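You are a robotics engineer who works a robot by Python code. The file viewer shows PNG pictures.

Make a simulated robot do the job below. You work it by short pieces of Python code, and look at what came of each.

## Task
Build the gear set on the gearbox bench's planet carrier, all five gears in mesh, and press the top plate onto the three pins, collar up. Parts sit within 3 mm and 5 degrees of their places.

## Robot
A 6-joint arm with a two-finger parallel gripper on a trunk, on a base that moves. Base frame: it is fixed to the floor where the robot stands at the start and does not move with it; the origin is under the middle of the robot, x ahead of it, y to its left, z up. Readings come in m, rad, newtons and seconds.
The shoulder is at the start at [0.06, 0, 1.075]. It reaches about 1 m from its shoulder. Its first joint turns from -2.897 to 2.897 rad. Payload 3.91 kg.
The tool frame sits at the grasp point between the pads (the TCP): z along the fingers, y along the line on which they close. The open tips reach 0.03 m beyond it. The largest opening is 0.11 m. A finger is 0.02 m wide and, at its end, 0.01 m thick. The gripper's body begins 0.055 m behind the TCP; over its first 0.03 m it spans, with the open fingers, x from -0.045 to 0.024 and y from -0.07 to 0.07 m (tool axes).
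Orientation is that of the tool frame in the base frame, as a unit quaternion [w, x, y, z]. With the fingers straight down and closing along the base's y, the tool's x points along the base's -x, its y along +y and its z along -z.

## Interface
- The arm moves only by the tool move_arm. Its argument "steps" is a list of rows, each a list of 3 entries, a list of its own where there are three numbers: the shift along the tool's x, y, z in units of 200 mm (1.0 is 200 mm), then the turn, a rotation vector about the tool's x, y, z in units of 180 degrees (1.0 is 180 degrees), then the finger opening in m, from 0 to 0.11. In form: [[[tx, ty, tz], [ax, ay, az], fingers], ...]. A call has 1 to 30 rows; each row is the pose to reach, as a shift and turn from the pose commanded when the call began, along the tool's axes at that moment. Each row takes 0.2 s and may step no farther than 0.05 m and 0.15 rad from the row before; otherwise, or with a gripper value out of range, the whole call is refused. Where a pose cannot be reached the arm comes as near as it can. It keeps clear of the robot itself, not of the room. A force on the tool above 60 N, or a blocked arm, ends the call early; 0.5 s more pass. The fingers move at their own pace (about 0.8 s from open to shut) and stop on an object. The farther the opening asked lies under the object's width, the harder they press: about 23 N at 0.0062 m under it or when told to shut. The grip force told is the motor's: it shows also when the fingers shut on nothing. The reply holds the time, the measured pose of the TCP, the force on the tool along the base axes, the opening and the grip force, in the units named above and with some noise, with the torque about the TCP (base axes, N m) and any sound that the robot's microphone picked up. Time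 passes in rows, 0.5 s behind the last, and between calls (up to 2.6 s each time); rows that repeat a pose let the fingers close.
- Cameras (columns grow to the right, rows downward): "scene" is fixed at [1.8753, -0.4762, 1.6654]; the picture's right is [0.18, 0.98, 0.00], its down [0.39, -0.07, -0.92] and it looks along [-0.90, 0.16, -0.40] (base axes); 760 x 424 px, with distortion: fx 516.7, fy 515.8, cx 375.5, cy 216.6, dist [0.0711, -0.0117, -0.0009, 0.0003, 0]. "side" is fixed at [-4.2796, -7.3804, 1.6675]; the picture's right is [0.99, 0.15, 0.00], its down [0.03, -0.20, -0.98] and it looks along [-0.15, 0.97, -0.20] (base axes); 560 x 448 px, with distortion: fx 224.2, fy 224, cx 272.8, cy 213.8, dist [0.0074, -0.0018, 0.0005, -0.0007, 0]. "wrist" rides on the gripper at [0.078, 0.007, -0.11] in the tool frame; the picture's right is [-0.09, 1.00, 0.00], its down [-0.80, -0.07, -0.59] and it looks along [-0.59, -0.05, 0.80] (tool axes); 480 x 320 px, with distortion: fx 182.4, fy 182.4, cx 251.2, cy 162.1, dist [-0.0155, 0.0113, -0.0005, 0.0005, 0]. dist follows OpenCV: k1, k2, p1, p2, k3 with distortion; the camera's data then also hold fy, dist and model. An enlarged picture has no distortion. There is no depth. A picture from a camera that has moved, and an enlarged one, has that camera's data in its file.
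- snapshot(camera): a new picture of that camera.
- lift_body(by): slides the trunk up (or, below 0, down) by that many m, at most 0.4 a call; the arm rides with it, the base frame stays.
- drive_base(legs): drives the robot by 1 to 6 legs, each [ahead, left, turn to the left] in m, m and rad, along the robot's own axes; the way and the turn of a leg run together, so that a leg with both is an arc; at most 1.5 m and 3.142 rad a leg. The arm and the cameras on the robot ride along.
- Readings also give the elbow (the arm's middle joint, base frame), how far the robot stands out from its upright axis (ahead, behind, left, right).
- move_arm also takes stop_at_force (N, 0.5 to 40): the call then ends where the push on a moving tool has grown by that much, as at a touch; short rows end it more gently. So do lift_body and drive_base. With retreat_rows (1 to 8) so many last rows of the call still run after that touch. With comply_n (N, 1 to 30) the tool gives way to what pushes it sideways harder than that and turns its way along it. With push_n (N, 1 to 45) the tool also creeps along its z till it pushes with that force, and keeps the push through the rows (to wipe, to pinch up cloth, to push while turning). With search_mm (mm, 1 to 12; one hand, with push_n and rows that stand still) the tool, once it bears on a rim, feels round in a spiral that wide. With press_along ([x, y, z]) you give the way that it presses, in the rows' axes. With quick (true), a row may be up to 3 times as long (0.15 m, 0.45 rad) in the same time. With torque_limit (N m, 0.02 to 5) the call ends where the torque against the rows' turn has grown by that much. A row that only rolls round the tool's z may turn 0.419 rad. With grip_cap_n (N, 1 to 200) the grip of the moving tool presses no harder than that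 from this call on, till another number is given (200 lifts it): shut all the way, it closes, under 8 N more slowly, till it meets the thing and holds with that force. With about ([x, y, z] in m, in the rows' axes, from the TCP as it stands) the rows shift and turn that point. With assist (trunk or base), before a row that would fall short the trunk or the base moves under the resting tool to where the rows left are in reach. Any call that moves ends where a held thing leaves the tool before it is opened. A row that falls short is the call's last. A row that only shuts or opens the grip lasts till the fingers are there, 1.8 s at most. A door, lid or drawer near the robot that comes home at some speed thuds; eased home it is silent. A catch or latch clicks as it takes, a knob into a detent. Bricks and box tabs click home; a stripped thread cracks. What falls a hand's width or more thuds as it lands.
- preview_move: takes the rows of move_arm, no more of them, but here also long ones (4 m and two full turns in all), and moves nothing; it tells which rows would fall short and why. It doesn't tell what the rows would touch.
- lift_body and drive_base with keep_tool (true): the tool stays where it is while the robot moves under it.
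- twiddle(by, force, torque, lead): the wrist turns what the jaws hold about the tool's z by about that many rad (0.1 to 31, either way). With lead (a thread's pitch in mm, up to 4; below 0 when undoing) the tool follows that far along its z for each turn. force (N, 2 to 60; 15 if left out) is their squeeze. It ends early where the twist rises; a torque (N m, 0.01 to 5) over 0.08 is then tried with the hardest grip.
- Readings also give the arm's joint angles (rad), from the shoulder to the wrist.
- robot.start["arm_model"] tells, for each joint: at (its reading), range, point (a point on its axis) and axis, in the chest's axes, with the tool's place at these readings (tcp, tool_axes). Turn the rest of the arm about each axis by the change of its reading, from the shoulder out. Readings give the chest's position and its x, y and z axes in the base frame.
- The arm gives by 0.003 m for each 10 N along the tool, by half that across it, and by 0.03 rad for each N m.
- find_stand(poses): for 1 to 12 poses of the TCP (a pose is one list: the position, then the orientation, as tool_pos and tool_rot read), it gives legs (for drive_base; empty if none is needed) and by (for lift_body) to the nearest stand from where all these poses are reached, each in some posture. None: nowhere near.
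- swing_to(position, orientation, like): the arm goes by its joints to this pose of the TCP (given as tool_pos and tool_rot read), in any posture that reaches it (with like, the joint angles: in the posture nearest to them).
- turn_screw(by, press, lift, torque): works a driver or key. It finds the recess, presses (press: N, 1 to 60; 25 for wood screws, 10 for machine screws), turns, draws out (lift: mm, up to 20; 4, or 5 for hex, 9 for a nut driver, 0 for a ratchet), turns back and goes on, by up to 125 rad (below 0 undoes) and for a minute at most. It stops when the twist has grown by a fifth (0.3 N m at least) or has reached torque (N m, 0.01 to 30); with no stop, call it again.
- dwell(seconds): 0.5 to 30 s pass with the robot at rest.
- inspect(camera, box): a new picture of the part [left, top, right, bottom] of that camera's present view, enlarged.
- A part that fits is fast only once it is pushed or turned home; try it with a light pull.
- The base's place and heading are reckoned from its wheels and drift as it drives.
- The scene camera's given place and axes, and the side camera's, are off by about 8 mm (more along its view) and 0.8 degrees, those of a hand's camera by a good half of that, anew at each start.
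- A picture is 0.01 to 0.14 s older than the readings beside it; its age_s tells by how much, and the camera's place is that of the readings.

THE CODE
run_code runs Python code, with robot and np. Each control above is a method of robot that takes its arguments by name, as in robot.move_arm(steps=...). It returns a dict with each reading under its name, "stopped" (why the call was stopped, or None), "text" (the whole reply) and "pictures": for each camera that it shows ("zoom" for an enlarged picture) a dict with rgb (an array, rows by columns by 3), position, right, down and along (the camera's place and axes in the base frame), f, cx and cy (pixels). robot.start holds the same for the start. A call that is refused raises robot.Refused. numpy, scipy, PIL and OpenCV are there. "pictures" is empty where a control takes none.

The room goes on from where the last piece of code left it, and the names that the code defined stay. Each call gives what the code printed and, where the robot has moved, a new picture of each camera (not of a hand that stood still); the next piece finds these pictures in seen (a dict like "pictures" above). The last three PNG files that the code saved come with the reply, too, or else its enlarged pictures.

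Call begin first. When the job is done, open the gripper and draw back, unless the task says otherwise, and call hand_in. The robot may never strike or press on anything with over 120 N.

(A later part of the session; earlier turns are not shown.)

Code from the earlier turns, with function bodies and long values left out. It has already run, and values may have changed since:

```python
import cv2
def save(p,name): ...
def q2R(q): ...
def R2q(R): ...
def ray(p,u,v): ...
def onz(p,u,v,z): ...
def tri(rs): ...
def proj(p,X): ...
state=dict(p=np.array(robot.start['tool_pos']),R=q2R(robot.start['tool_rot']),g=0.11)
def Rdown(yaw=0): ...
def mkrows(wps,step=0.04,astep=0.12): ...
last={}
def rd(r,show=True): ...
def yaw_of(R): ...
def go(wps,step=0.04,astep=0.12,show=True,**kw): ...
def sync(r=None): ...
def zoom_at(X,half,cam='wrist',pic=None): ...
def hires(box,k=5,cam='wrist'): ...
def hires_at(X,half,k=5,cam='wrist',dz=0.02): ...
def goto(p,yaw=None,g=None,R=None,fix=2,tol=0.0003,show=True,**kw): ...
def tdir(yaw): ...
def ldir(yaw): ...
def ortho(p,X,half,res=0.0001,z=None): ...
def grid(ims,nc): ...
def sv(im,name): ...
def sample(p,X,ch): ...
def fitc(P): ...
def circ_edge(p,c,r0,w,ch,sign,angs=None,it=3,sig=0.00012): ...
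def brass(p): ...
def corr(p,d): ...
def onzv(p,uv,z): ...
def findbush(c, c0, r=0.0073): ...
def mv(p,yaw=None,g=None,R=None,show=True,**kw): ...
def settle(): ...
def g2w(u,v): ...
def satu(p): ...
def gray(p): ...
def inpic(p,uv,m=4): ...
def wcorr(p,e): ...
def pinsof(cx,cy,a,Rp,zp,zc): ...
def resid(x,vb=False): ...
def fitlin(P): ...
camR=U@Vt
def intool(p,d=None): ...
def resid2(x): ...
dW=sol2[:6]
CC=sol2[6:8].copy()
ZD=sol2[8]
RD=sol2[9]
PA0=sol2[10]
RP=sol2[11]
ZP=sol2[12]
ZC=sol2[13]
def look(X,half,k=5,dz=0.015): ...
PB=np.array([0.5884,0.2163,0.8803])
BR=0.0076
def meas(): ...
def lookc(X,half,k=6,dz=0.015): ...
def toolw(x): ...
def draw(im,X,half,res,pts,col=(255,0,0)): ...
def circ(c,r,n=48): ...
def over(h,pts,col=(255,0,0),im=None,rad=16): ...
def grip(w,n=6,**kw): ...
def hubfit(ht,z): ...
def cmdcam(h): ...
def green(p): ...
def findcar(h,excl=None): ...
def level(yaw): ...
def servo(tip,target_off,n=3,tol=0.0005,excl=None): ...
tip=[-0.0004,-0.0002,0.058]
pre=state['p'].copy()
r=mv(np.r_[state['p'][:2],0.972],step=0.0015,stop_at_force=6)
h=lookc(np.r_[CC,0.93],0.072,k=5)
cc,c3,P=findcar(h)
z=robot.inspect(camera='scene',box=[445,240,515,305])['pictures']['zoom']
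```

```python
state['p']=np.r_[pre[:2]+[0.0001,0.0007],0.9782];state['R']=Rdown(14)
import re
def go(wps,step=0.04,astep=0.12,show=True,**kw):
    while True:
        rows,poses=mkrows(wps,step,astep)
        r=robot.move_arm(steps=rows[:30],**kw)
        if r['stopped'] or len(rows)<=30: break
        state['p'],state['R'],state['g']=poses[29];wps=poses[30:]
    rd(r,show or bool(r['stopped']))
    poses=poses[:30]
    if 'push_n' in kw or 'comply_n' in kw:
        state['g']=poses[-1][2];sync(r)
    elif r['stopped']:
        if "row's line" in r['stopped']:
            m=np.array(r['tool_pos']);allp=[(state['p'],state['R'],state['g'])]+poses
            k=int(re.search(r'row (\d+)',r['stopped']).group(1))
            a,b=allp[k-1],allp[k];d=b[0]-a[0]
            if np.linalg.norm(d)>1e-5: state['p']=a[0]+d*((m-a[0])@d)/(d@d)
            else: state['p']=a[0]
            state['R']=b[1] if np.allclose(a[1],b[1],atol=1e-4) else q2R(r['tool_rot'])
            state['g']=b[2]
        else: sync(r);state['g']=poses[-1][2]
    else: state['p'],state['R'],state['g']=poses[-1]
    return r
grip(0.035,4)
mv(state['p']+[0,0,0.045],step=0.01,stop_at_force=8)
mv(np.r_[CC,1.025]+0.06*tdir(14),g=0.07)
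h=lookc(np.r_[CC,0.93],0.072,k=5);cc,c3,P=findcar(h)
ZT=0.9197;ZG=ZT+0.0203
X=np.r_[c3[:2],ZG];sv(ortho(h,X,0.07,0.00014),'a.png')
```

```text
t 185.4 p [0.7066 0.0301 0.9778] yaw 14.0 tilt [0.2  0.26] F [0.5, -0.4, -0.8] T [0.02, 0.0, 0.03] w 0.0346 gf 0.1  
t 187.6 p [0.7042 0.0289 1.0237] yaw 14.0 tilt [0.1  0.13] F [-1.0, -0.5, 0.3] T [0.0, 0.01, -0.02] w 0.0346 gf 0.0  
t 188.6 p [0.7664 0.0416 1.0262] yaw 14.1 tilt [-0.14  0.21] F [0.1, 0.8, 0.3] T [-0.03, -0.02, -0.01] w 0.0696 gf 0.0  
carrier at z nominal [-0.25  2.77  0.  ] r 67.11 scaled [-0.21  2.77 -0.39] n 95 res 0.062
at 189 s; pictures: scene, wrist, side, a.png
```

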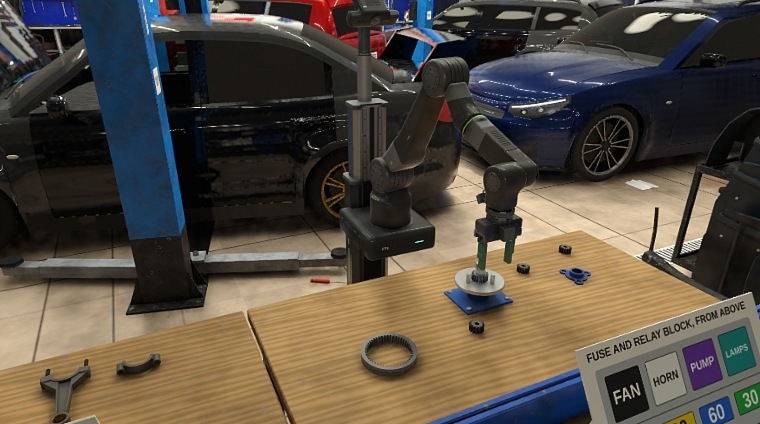

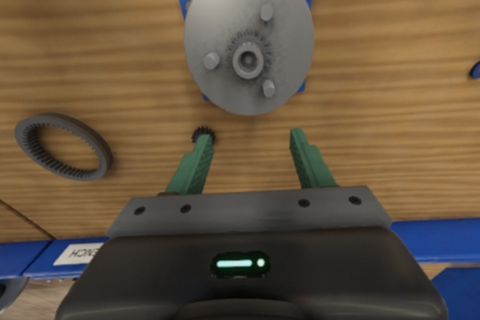

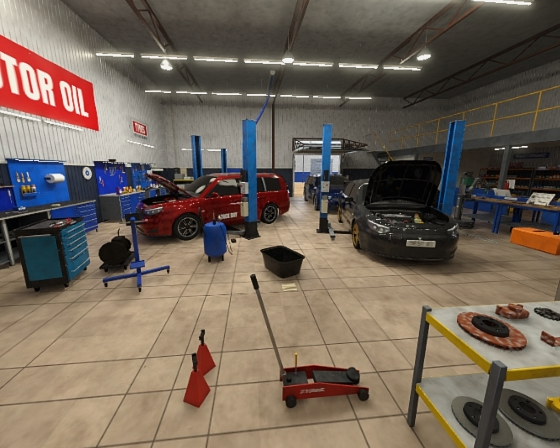

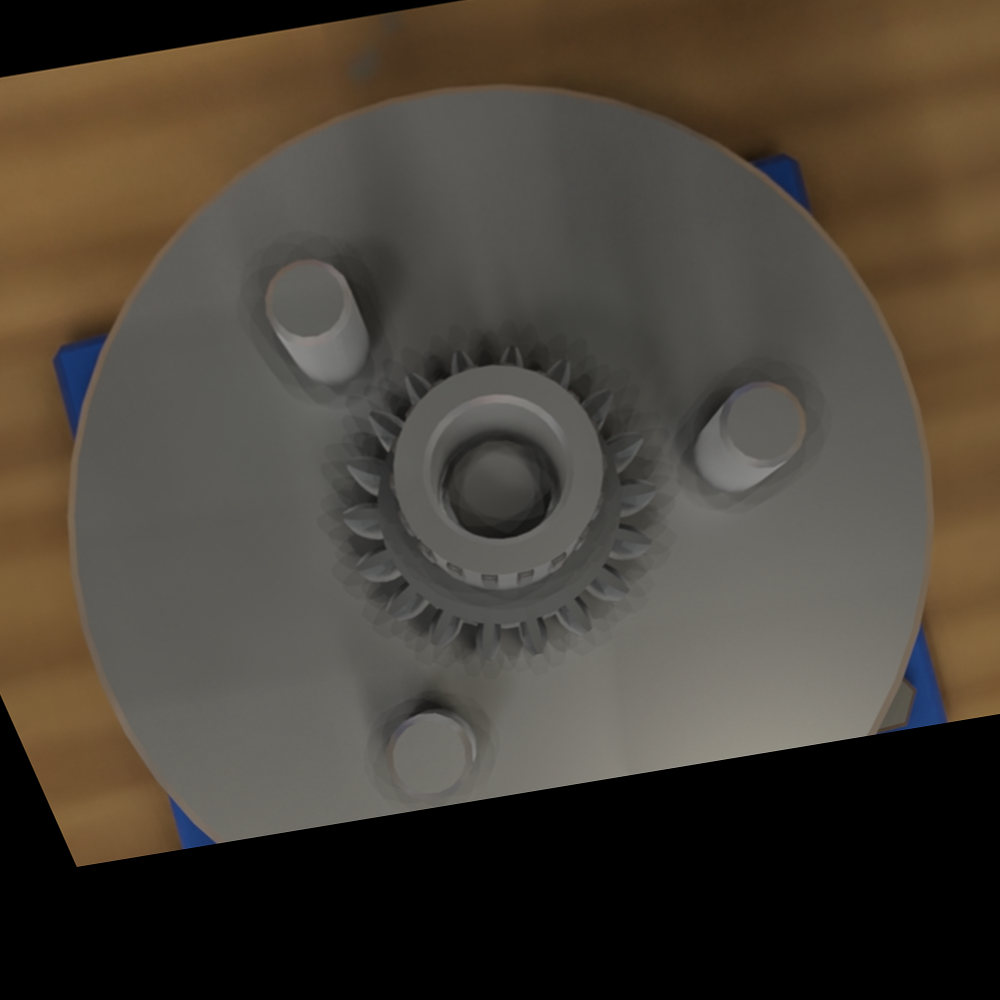

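```python
def phase(h,c,N,rt,rf,mask=None,ret=False):
    an=np.radians(np.arange(0,360,0.25));U=np.c_[np.cos(an),np.sin(an),0*an];g=gray(h);c=np.array(c)
    d=np.mean([np.abs(sample(h,c+U*r,g)-sample(h,c+U*rf,g)) for r in rt],0)
    d=np.minimum(d,np.percentile(d,60));w=np.ones(len(an)) if mask is None else mask(c+U*rt[0]).astype(float)
    d=-(d-(d*w).sum()/w.sum())*w
    f=(d*np.exp(1j*N*an)).sum()
    return np.degrees(np.angle(f))/N, abs(f)/np.abs(d).sum()
def teeth(c,ph,N,rs):
    a=np.radians(ph+np.arange(N)*360/N);U=np.c_[np.cos(a),np.sin(a),0*a]
    return np.vstack([np.array(c)+U*r for r in rs])
def planet_look(X,name=None,half=0.024):
    h=lookc(X,half,k=6,dz=0.006);cc,r0,P,res=findbush(h,X,BR)
    g=green(h)
    ph,q=phase(h,cc,15,[0.0143,0.0146,0.0149],0.0128,mask=lambda Y:sample(h,Y,g)<0.1)
    print('bush',cc,'r',round(r0*1000,3),'phase',round(ph,2),'q',round(q,2))
    if name:
        im=ortho(h,cc,0.025,0.0001);sv(draw(im,cc,0.025,0.0001,teeth(cc,ph,15,[0.0145,0.016,0.0185])),name)
    return cc,ph,h
def near(a,b,per): return a+per*np.round((b-a)/per)
mv([0.66,0.18,1.03],14,0.06,show=False)
mv(PB+[0,0,0.085]+0.05*tdir(14),show=False)
cB,phB,h=planet_look(PB,'a.png')
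yawp=near(phB+6,0,12);print(yawp)
mv(np.r_[cB[:2],0.95],yawp,show=False);mv(np.r_[cB[:2],0.92],yawp,show=False)
cB,ph2,h=planet_look(cB,'b.png')
```

```text
bush [0.5883 0.216  0.8803] r 7.616 phase -11.95 q 0.47
-5.9518593718721124
bush [0.5882 0.2155 0.8803] r 7.612 phase 11.78 q 0.58
at 195 s; pictures: scene, wrist, side, a.png, b.png
```

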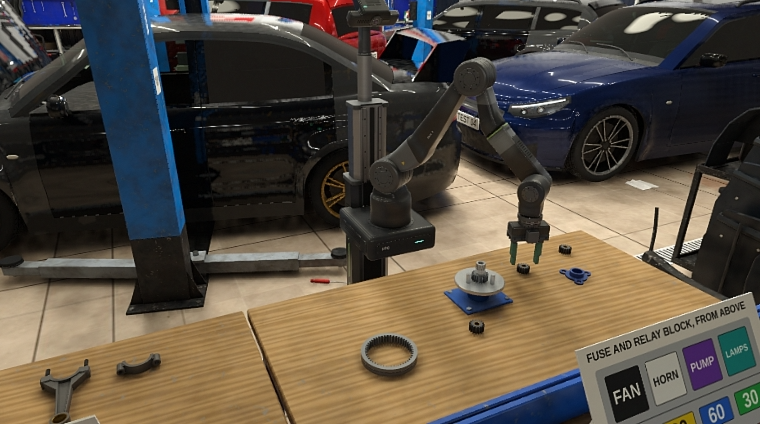

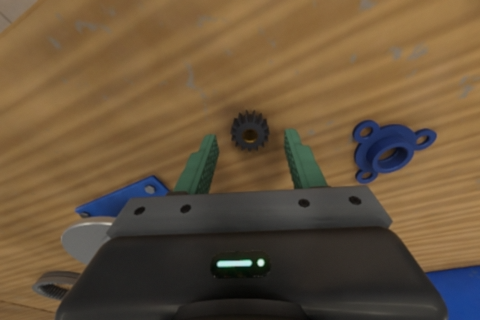

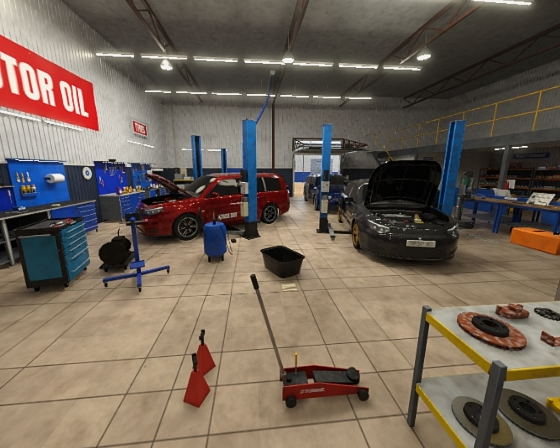

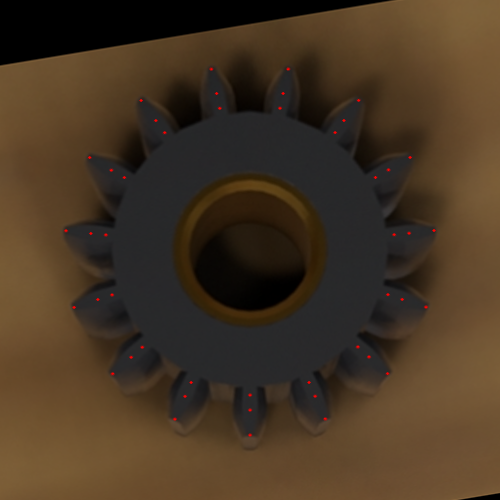

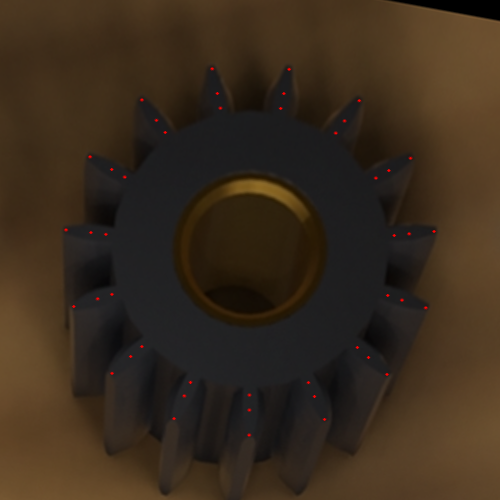

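```python
def inhand(name):
    X=toolw([0,0,0.0147]);cc,ph,h=planet_look(X,name)
    t=h['Rm'].T@(cc-state['p']);rel=ph-yaw_of(h['Rm'])
    print('in hand',t,'tooth rel. to heading',round(near(rel,0,24),2));return t,near(rel,0,24)
def pick_planet(c,yaw):
    r=mv(np.r_[c[:2],0.895],yaw,step=0.005,stop_at_force=8)
    if r['stopped']: return None
    grip(0.042,3,show=False);grip(0.0,5)
    mv(state['p']+[0,0,0.015],step=0.005,show=False);mv(state['p']+[0,0,0.06],step=0.02)
    return inhand('a.png')
tB,relB=pick_planet(cB,yawp)
```

```text
t 196.6 p [0.5883 0.2154 0.8937] yaw -5.6 tilt [-0.1   0.35] F [0.5, -0.3, -0.1] T [-0.01, 0.04, 0.01] w 0.0595 gf 0.1  
t 199.2 p [0.5893 0.2152 0.8941] yaw -6.1 tilt [-0.1   0.23] F [0.6, -0.3, 0.2] T [-0.06, 0.05, 0.0] w 0.0367 gf 23.1  
t 201.3 p [0.5894 0.2153 0.9713] yaw -6.1 tilt [-0.1   0.23] F [0.0, -0.2, -1.2] T [-0.01, 0.01, 0.0] w 0.0367 gf 22.9  
bush [0.5869 0.2154 0.9553] r 7.583 phase 11.35 q 0.5
in hand [ 0.0012 -0.0002  0.0147] tooth rel. to heading -6.49
at 202 s; pictures: scene, wrist, side, a.png
```

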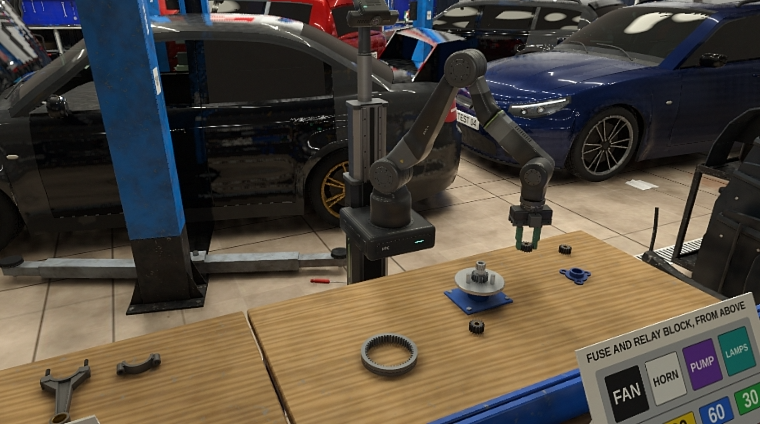

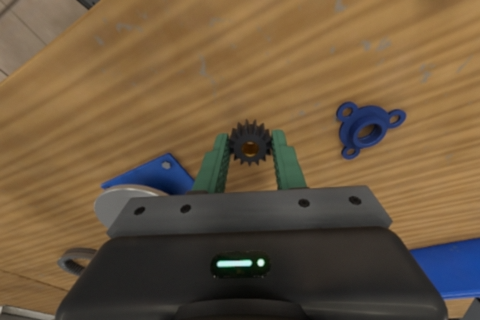

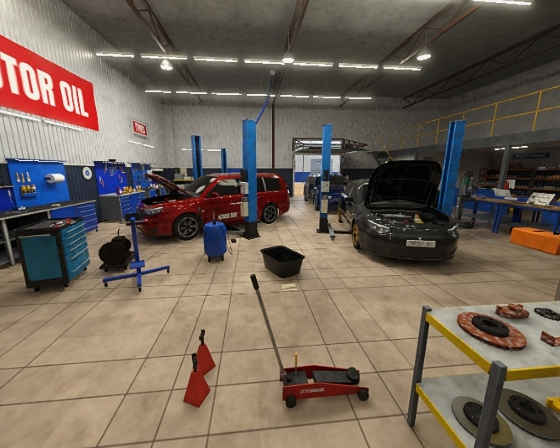

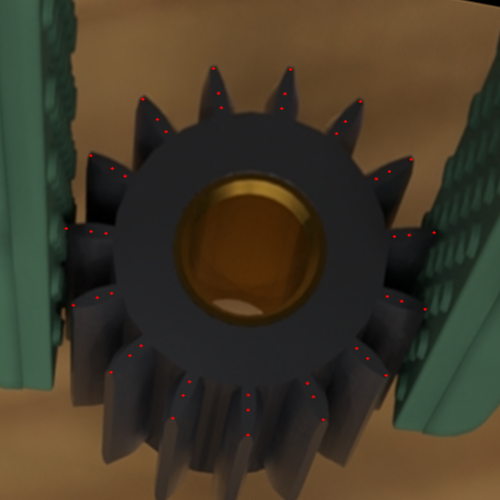

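```python
PANG=[np.degrees(PA0)-120*k for k in range(3)];print(PANG)
def over_pin(k,t,rel,yaw0,ph_sun):
    a=PANG[k]
    gap=near(ph_sun+10,a,20)-a      # sun gap's angle off the line of centres
    want=a+180-gap*18/15
    yaw=near(want-rel,yaw0,24);off=RP*tdir(a)[:2];tip=t+[0,0,0.0203]
    print('gap',gap,'yaw',yaw)
    p=np.r_[CC+off-(Rdown(yaw)@tip)[:2],1.03]
    mv(np.r_[state['p'][:2],1.03],show=False);mv(p,yaw,show=False);mv(np.r_[p[:2],0.988],step=0.01,stop_at_force=5)
    h=servo(tip,off,4)
    return h,tip,off,yaw
h,tip,off,yaw=over_pin(0,tB,relB,PANG[0],-5.0)
def showcar(h,name):
    cc,c3,P=findcar(h)
    im=over(h,P);im=over(h,np.vstack([circ(q,0.0058,16) for q in pinsof(*cc[:2],PA0,RP,ZP,ZC)[1:]]),(0,255,0),im)
    sv(im,name)
showcar(h,'a.png')
def scn(box=[445,240,515,305],name='b.png'):
    z=robot.inspect(camera='scene',box=box)['pictures']['zoom'];save(z,name);return z
scn();
```

```text
[np.float64(44.874893258092406), np.float64(-75.12510674190759), np.float64(-195.1251067419076)]
gap 0.12510674190759374 yaw 39.21217116244463
t 207.4 p [0.7326 0.0572 0.9869] yaw 39.0 tilt [-0.22  0.29] F [0.0, 0.2, -1.9] T [-0.01, -0.02, 0.02] w 0.0367 gf 23.0  
carrier at z nominal [ 0.74 -1.46  0.  ] r 67.35 scaled [ 0.67 -1.49  0.32] n 121 res 0.072
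  err [ 0.82 -1.58]
carrier at z nominal [ 0.73 -2.21  0.  ] r 67.37 scaled [ 0.64 -2.25  0.39] n 119 res 0.077
  err [ 0.14 -1.11]
carrier at z nominal [ 0.45 -1.86  0.  ] r 67.45 scaled [ 0.3  -1.92  0.62] n 117 res 0.072
  err [-0.24  0.1 ]
carrier at z nominal [ 0.45 -1.86  0.  ] r 67.45 scaled [ 0.3  -1.92  0.62] n 117 res 0.072
at 210 s; pictures: scene, wrist, side, a.png, b.png
```

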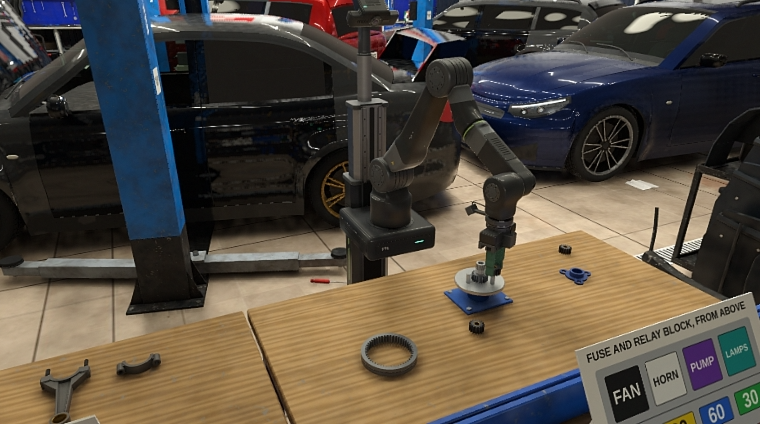

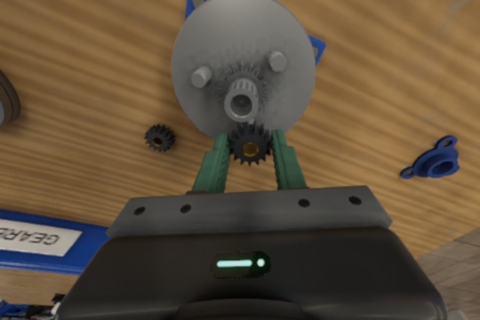

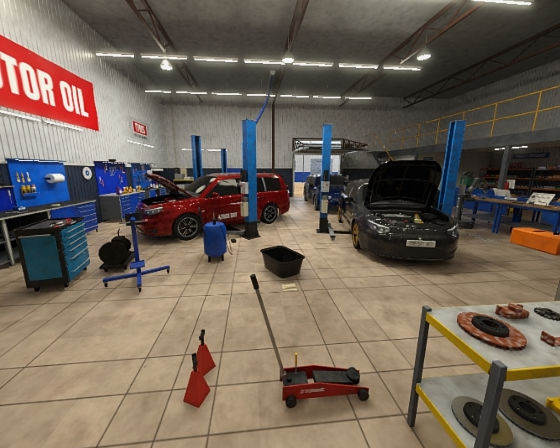

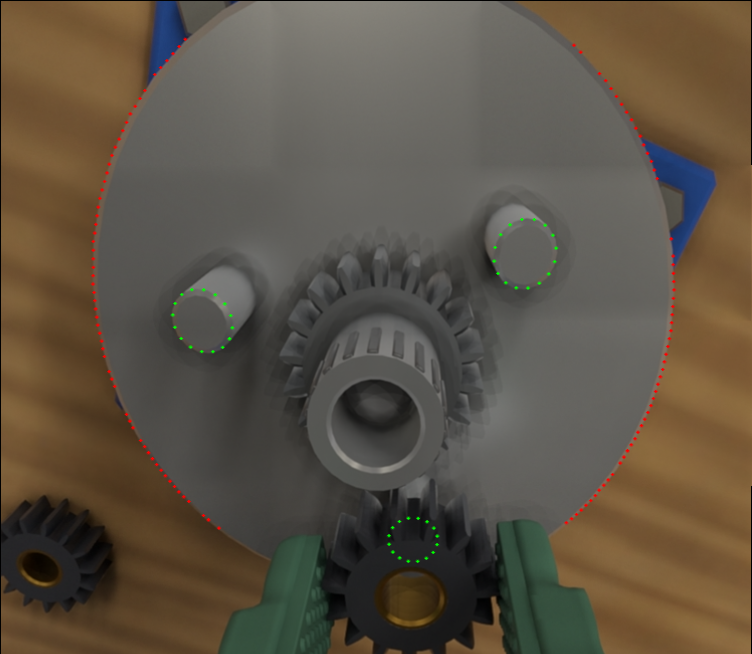

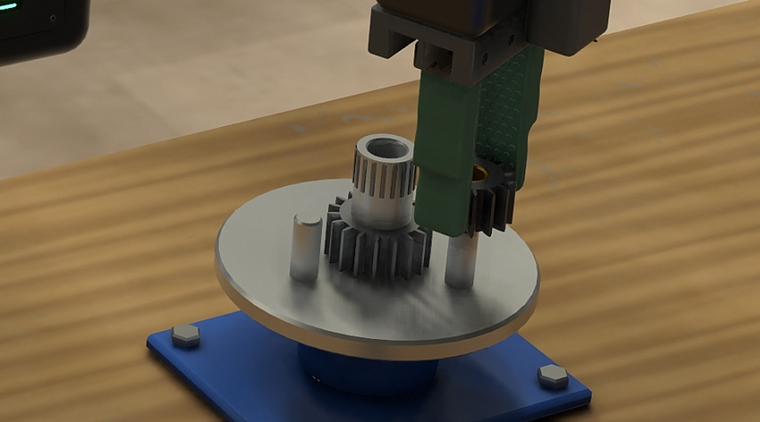

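```python
def relax(n=2,k=0.00013):
    for i in range(n):
        r=robot.dwell(seconds=0.6);rd(r,False);F=np.array(r['ft_force'])
        if np.hypot(*F[:2])<1.5: break
        mv(state['p']+np.r_[np.clip(F[:2]*k,-0.001,0.001),0],show=False)
    print('  F',F)
def lower(zs,f=6,step=0.0015):
    for z in zs:
        r=mv(np.r_[state['p'][:2],z],step=step,stop_at_force=f)
        if r['stopped']: return r
        relax()
    return r
r=lower([0.978,0.970,0.962,0.950])
h=lookc(np.r_[CC,0.93],0.072,k=5);showcar(h,'a.png');scn();
```

```text
t 212.1 p [0.7338 0.056  0.9802] yaw 39.0 tilt [-0.37  0.36] F [-2.7, 0.7, -1.9] T [0.04, 0.06, -0.01] w 0.0367 gf 22.5 STOP stopped in row 7: the force on the tool changed by as much as was asked; the commanded pose now lies on the row's line, as far along as the tool got
carrier at z nominal [ 0.22 -1.99  0.  ] r 67.15 scaled [ 0.27 -1.97 -0.21] n 124 res 0.081
at 213 s; pictures: scene, wrist, side, a.png, b.png
```

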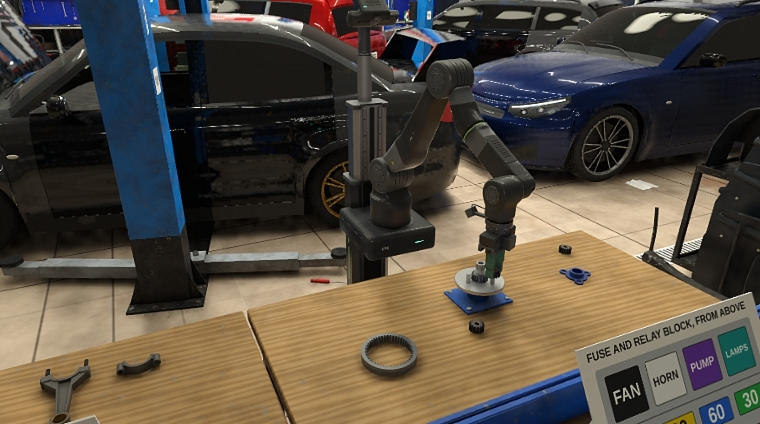

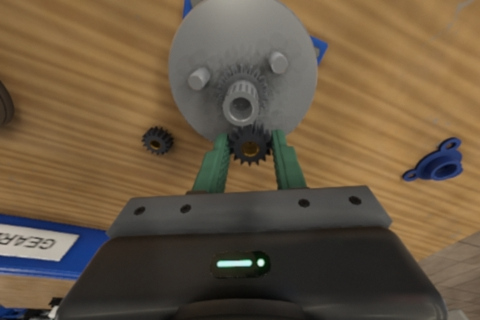

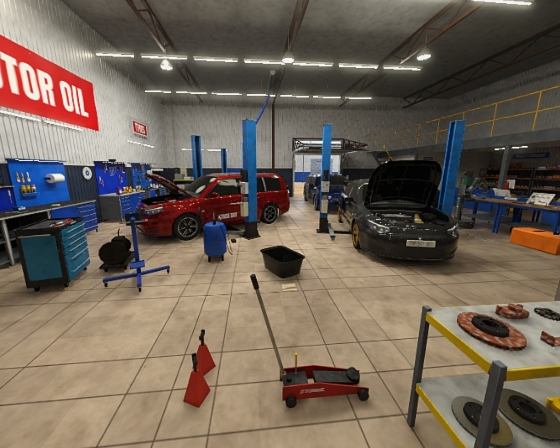

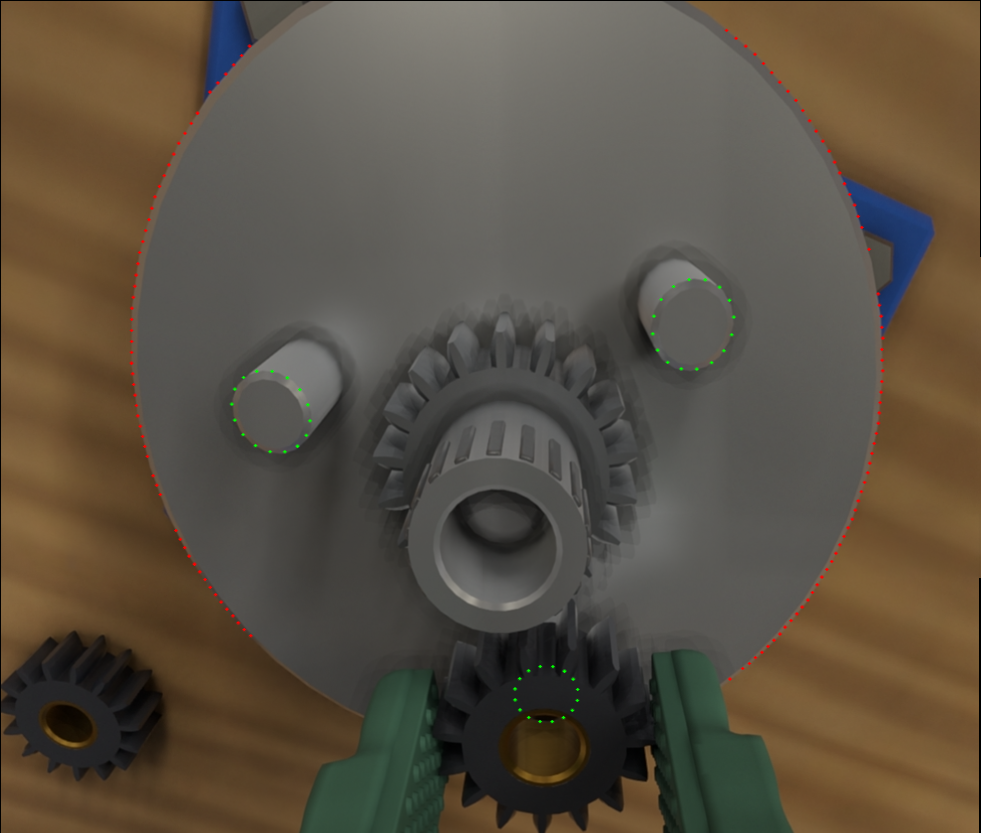

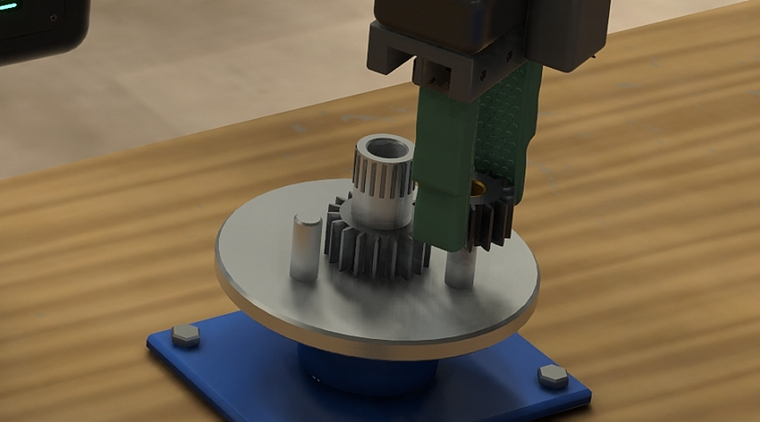

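```python
relax()
r=lower([0.976,0.970,0.962,0.950],f=7)
h=lookc(np.r_[CC,0.93],0.072,k=5);showcar(h,'a.png');scn();
```

```text
F [-3.4  1.7 -2.1]
t 215.4 p [0.7328 0.0562 0.9765] yaw 39.0 tilt [-0.15  0.43] F [0.5, 1.0, -0.7] T [0.0, -0.02, 0.04] w 0.0367 gf 23.2  
  F [ 0.4  0.5 -1. ]
t 217.2 p [0.7339 0.0565 0.9692] yaw 39.0 tilt [-0.18  0.18] F [1.4, 1.9, -0.4] T [0.03, 0.01, 0.02] w 0.0367 gf 23.1  
  F [ 1.2  0.3 -0.7]
t 219.2 p [0.7331 0.0562 0.9648] yaw 39.0 tilt [-0.18  0.18] F [-2.5, 1.2, -0.1] T [-0.01, 0.04, 0.0] w 0.0367 gf 22.6  
  F [-0.9  1.3 -1.3]
t 223.3 p [0.7336 0.0568 0.9554] yaw 39.0 tilt [-0.4  0.1] F [-1.7, -1.6, 0.4] T [-0.06, 0.0, -0.01] w 0.0367 gf 23.0 STOP stopped in row 8: the force on the tool changed by as much as was asked; the commanded pose now lies on the row's line, as far along as the tool got
carrier at z nominal [-0.53 -1.41  0.  ] r 67.35 scaled [-0.6  -1.45  0.27] n 113 res 0.059
at 224 s; pictures: scene, wrist, side, a.png, b.png
```

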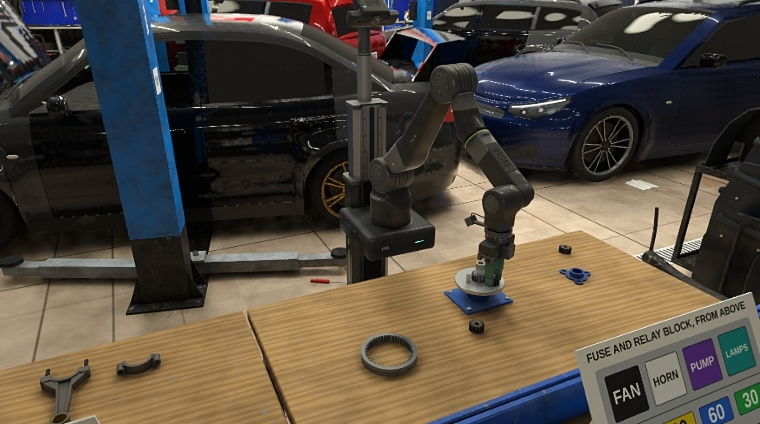

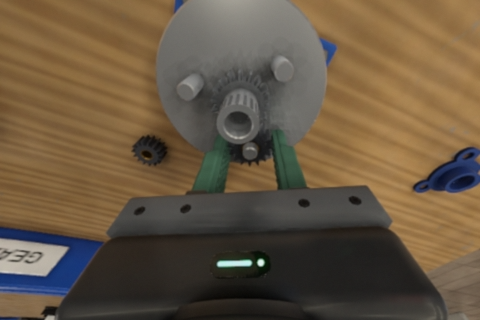

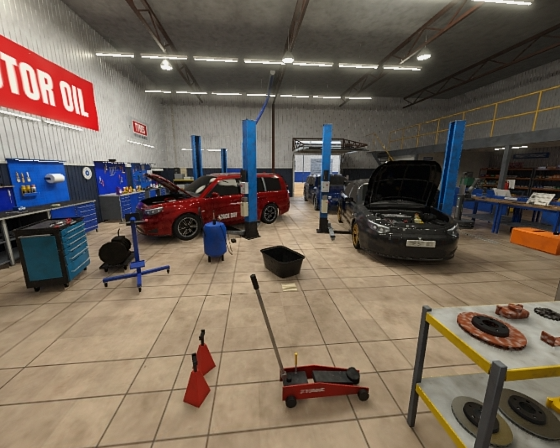

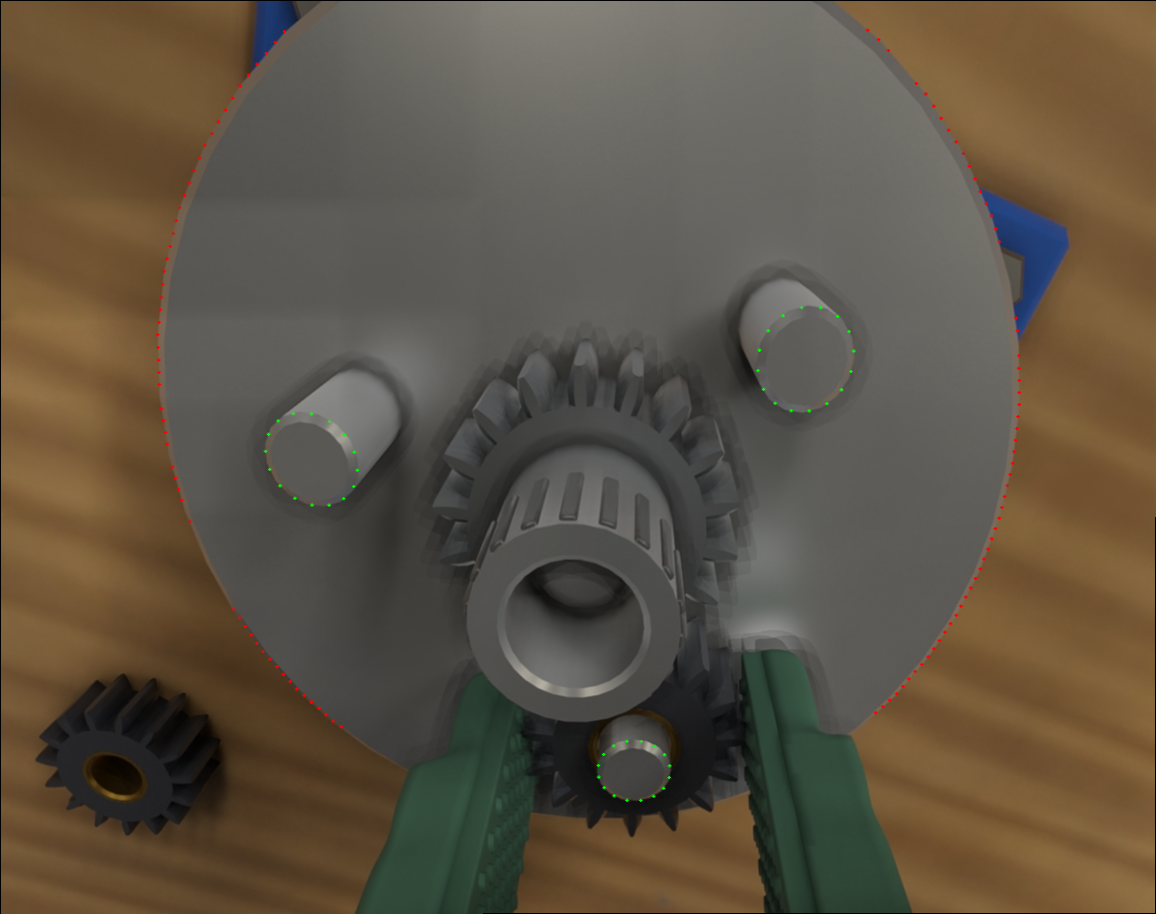

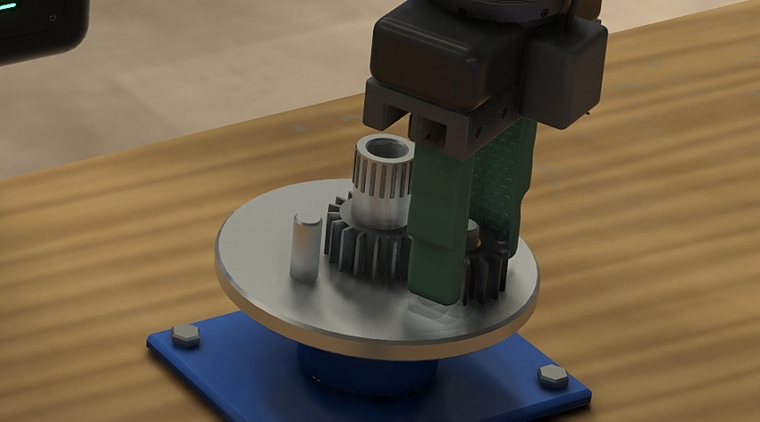

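```python
def release(w=0.048):
    grip(w,4,show=False);mv(state['p']+[0,0,0.03],step=0.01,stop_at_force=8,show=False);mv(np.r_[state['p'][:2],1.025],show=False)
def topview(name='a.png',yaw=14,fw=0.05):
    mv(np.r_[CC,1.025]+fw*tdir(yaw),yaw,g=0.09,show=False)
    h=lookc(np.r_[CC,0.93],0.074,k=5);cc,c3,P=findcar(h)
    X=np.r_[cc[:2],ZG];im=ortho(h,X,0.07,0.00014)
    sv(im,name);return h,X,im
release()
h,X,im=topview()
ps,q=phase(h,X,18,[0.0176,0.018,0.0184],0.0162);print(ps,q)
sv(draw(im,X,0.07,0.00014,teeth(X,ps,18,[0.018,0.0215])),'a.png')
```

```text
carrier at z nominal [ 1.55 -0.93  0.  ] r 68.03 scaled [ 1.13 -0.93  2.59] n 103 res 0.067
-5.402682447458668 0.12483093966464008
at 229 s; pictures: scene, wrist, side, a.png
```

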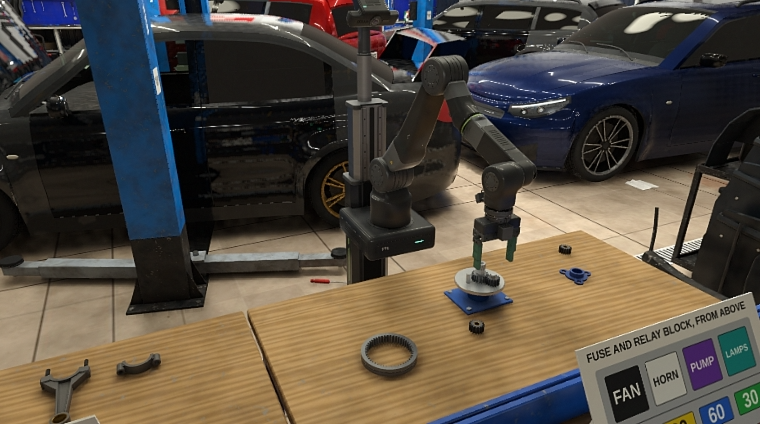

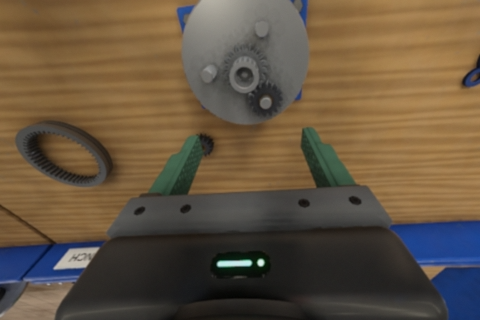

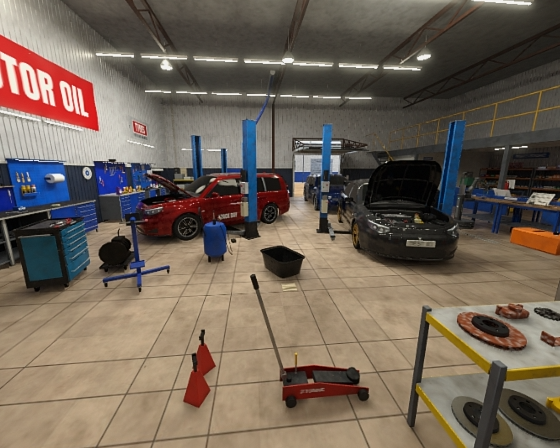

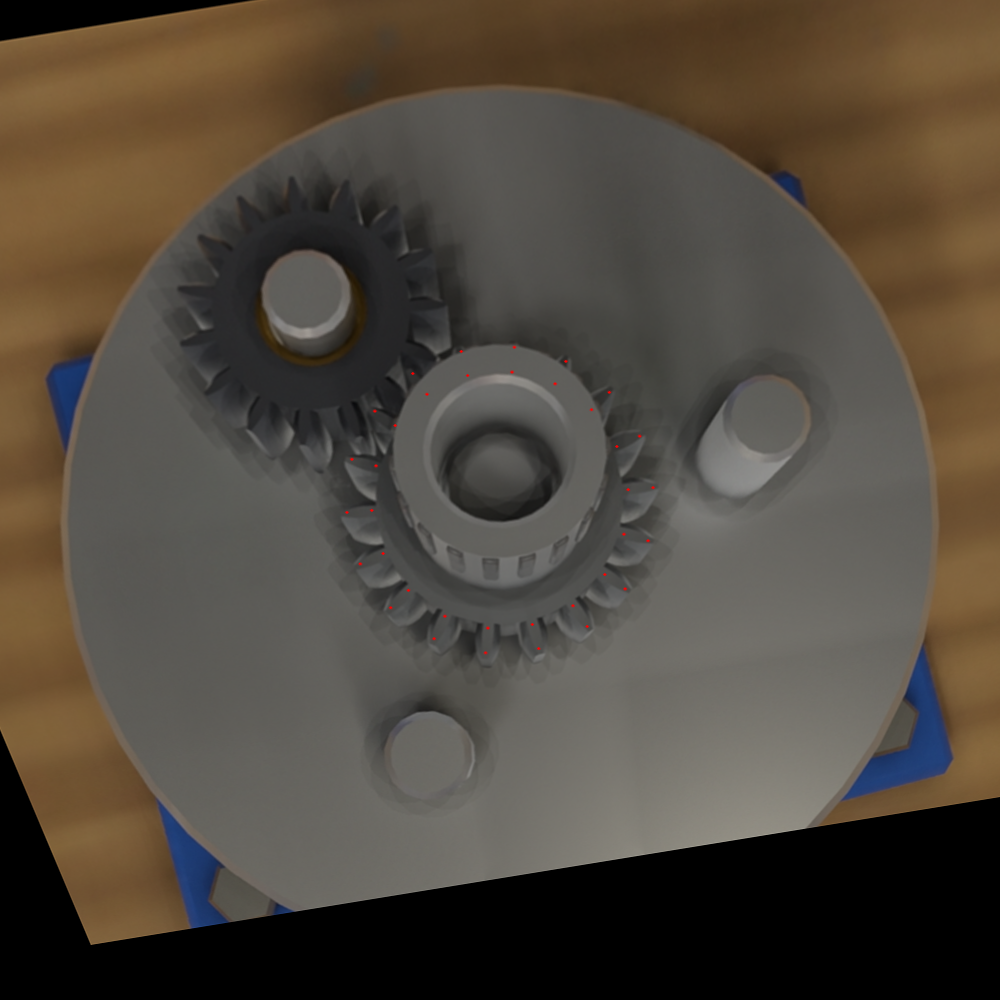

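```python
PAp=np.array([0.8456,-0.0259,0.8803])
mv(np.r_[PAp[:2],1.025],-29.4,0.06,show=False);mv(np.r_[PAp[:2],0.95],show=False)
cA,phA,h=planet_look(PAp,'b.png')
yawp=near(phA+6,-30,12);print(yawp)
mv(np.r_[cA[:2],0.92],yawp,show=False)
cA,ph2,h=planet_look(cA,'b.png')
tA,relA=pick_planet(cA,yawp)
```

```text
bush [ 0.8444 -0.0272  0.8803] r 7.741 phase -0.04 q 0.58
-30.041931941792875
bush [ 0.8466 -0.0291  0.8803] r 7.756 phase 0.14 q 0.49
t 235.0 p [ 0.8451 -0.0272  0.8948] yaw -30.1 tilt [-0.24  0.42] F [-0.2, 0.8, -0.3] T [0.0, 0.0, -0.01] w 0.0603 gf 0.0  
t 237.7 p [ 0.8458 -0.0265  0.8944] yaw -29.9 tilt [0.09 0.33] F [1.3, 0.5, -0.7] T [-0.03, 0.03, -0.02] w 0.0369 gf 23.2  
t 239.9 p [ 0.8477 -0.0278  0.9716] yaw -29.9 tilt [0.09 0.33] F [0.6, 0.6, -1.6] T [-0.02, -0.01, -0.02] w 0.0369 gf 23.0  
bush [ 0.846  -0.0286  0.9553] r 7.635 phase 0.67 q 0.54
in hand [0.0008 0.     0.0147] tooth rel. to heading 6.68
at 240 s; pictures: scene, wrist, side, b.png, a.png
```

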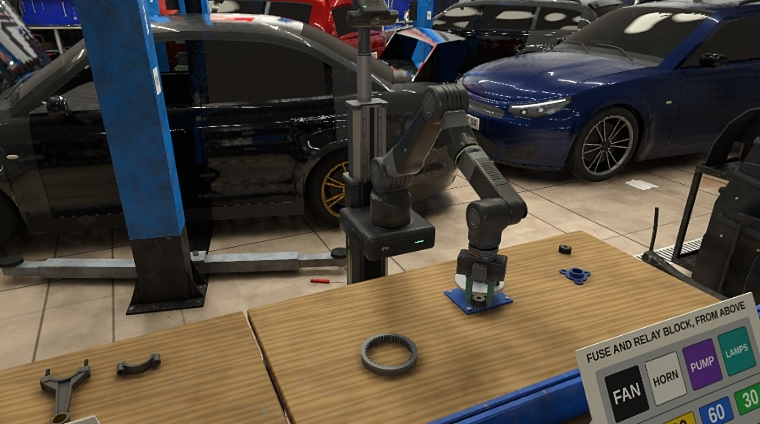

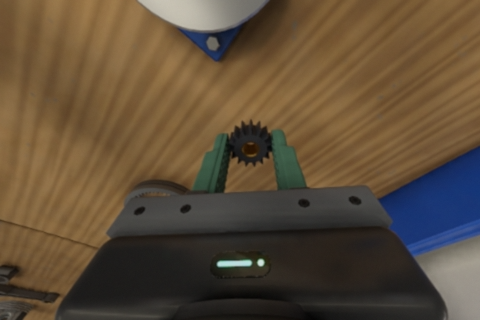

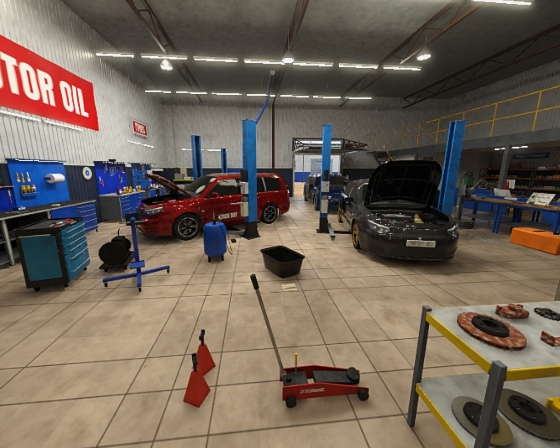

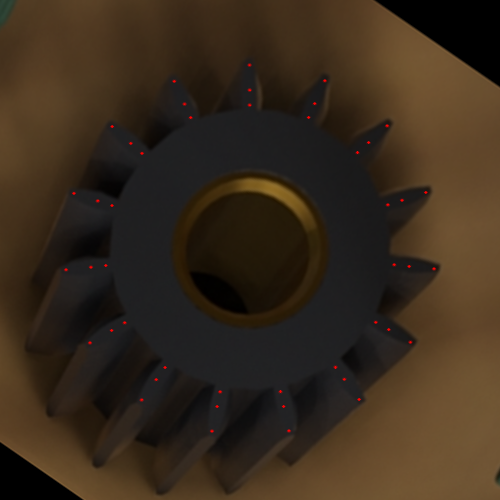

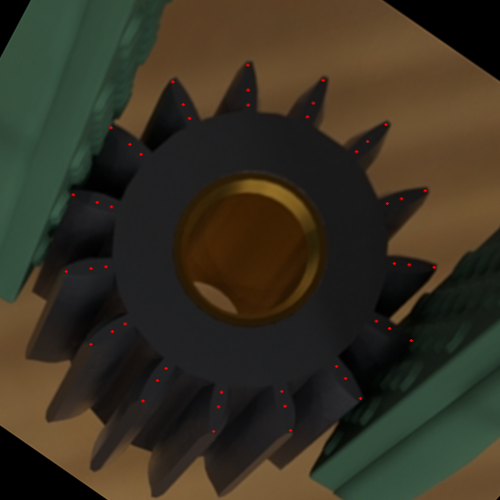

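```python
tA=np.array([0.0012,0,0.014])
h,tip,off,yaw=over_pin(1,tA,relA,PANG[1],-5.2)
showcar(h,'a.png');scn();
```

```text
gap -0.0748932580924162 yaw -69.71486820668446
t 244.8 p [ 0.7152 -0.0075  0.9866] yaw -69.5 tilt [-0.09  0.07] F [-0.2, 0.6, -1.5] T [-0.01, 0.01, -0.01] w 0.0369 gf 23.1  
carrier at z nominal [ 0.06 -0.42  0.  ] r 67.49 scaled [ 0.01 -0.25  0.71] n 114 res 0.173
  err [ 0.01 -0.44]
carrier at z nominal [ 0.06 -0.42  0.  ] r 67.49 scaled [ 0.01 -0.25  0.71] n 114 res 0.173
at 245 s; pictures: scene, wrist, side, a.png, b.png
```

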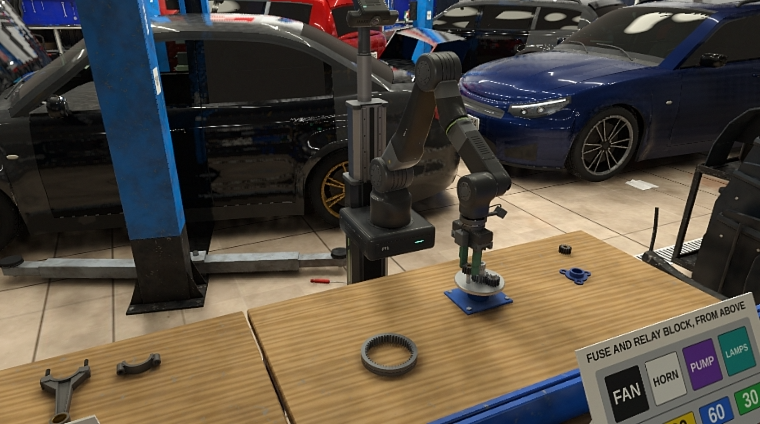

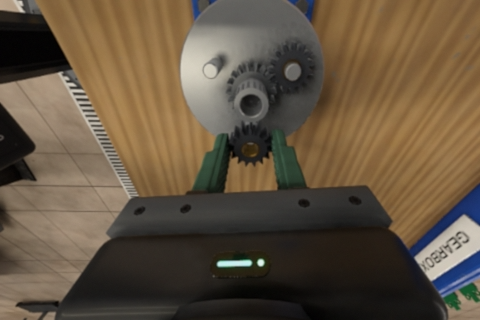

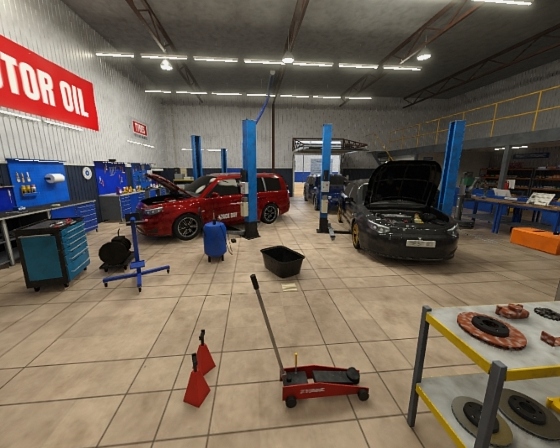

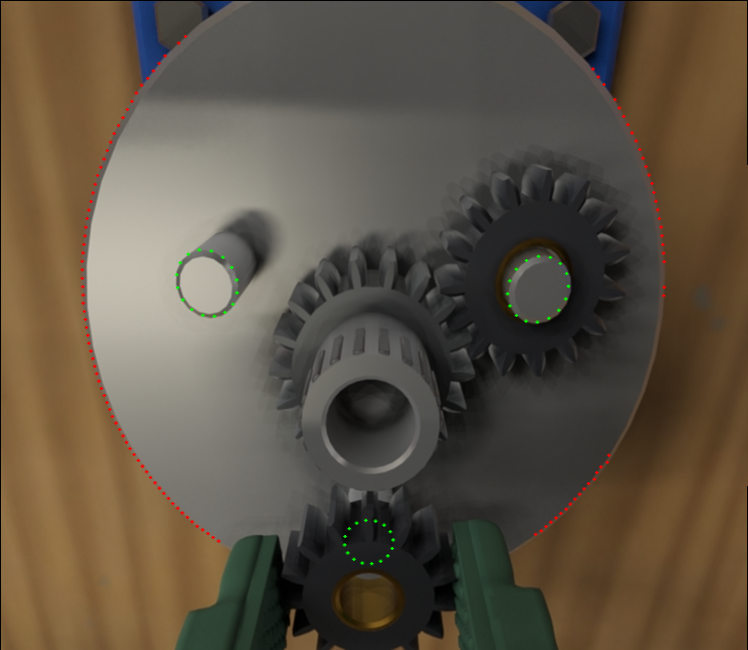

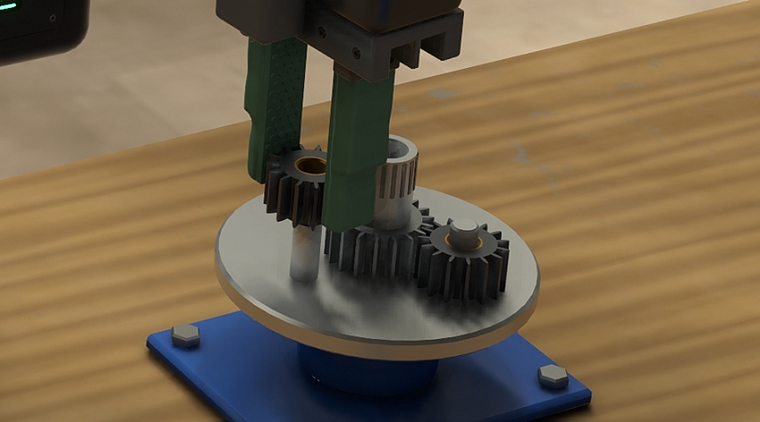

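```python
r=lower([0.977,0.970,0.962,0.949],f=7)
h=lookc(np.r_[CC,0.93],0.072,k=5);showcar(h,'a.png');scn();
```

```text
t 247.4 p [ 0.7162 -0.0061  0.981 ] yaw -69.5 tilt [0.07 0.09] F [-0.4, -0.9, -1.0] T [-0.04, 0.01, 0.01] w 0.0369 gf 23.2 STOP stopped in row 8: the force on the tool changed by as much as was asked; the commanded pose now lies on the row's line, as far along as the tool got
carrier at z nominal [-0.3  -0.72  0.  ] r 67.2 scaled [-0.3  -0.74 -0.08] n 101 res 0.112
at 248 s; pictures: scene, wrist, side, a.png, b.png
```

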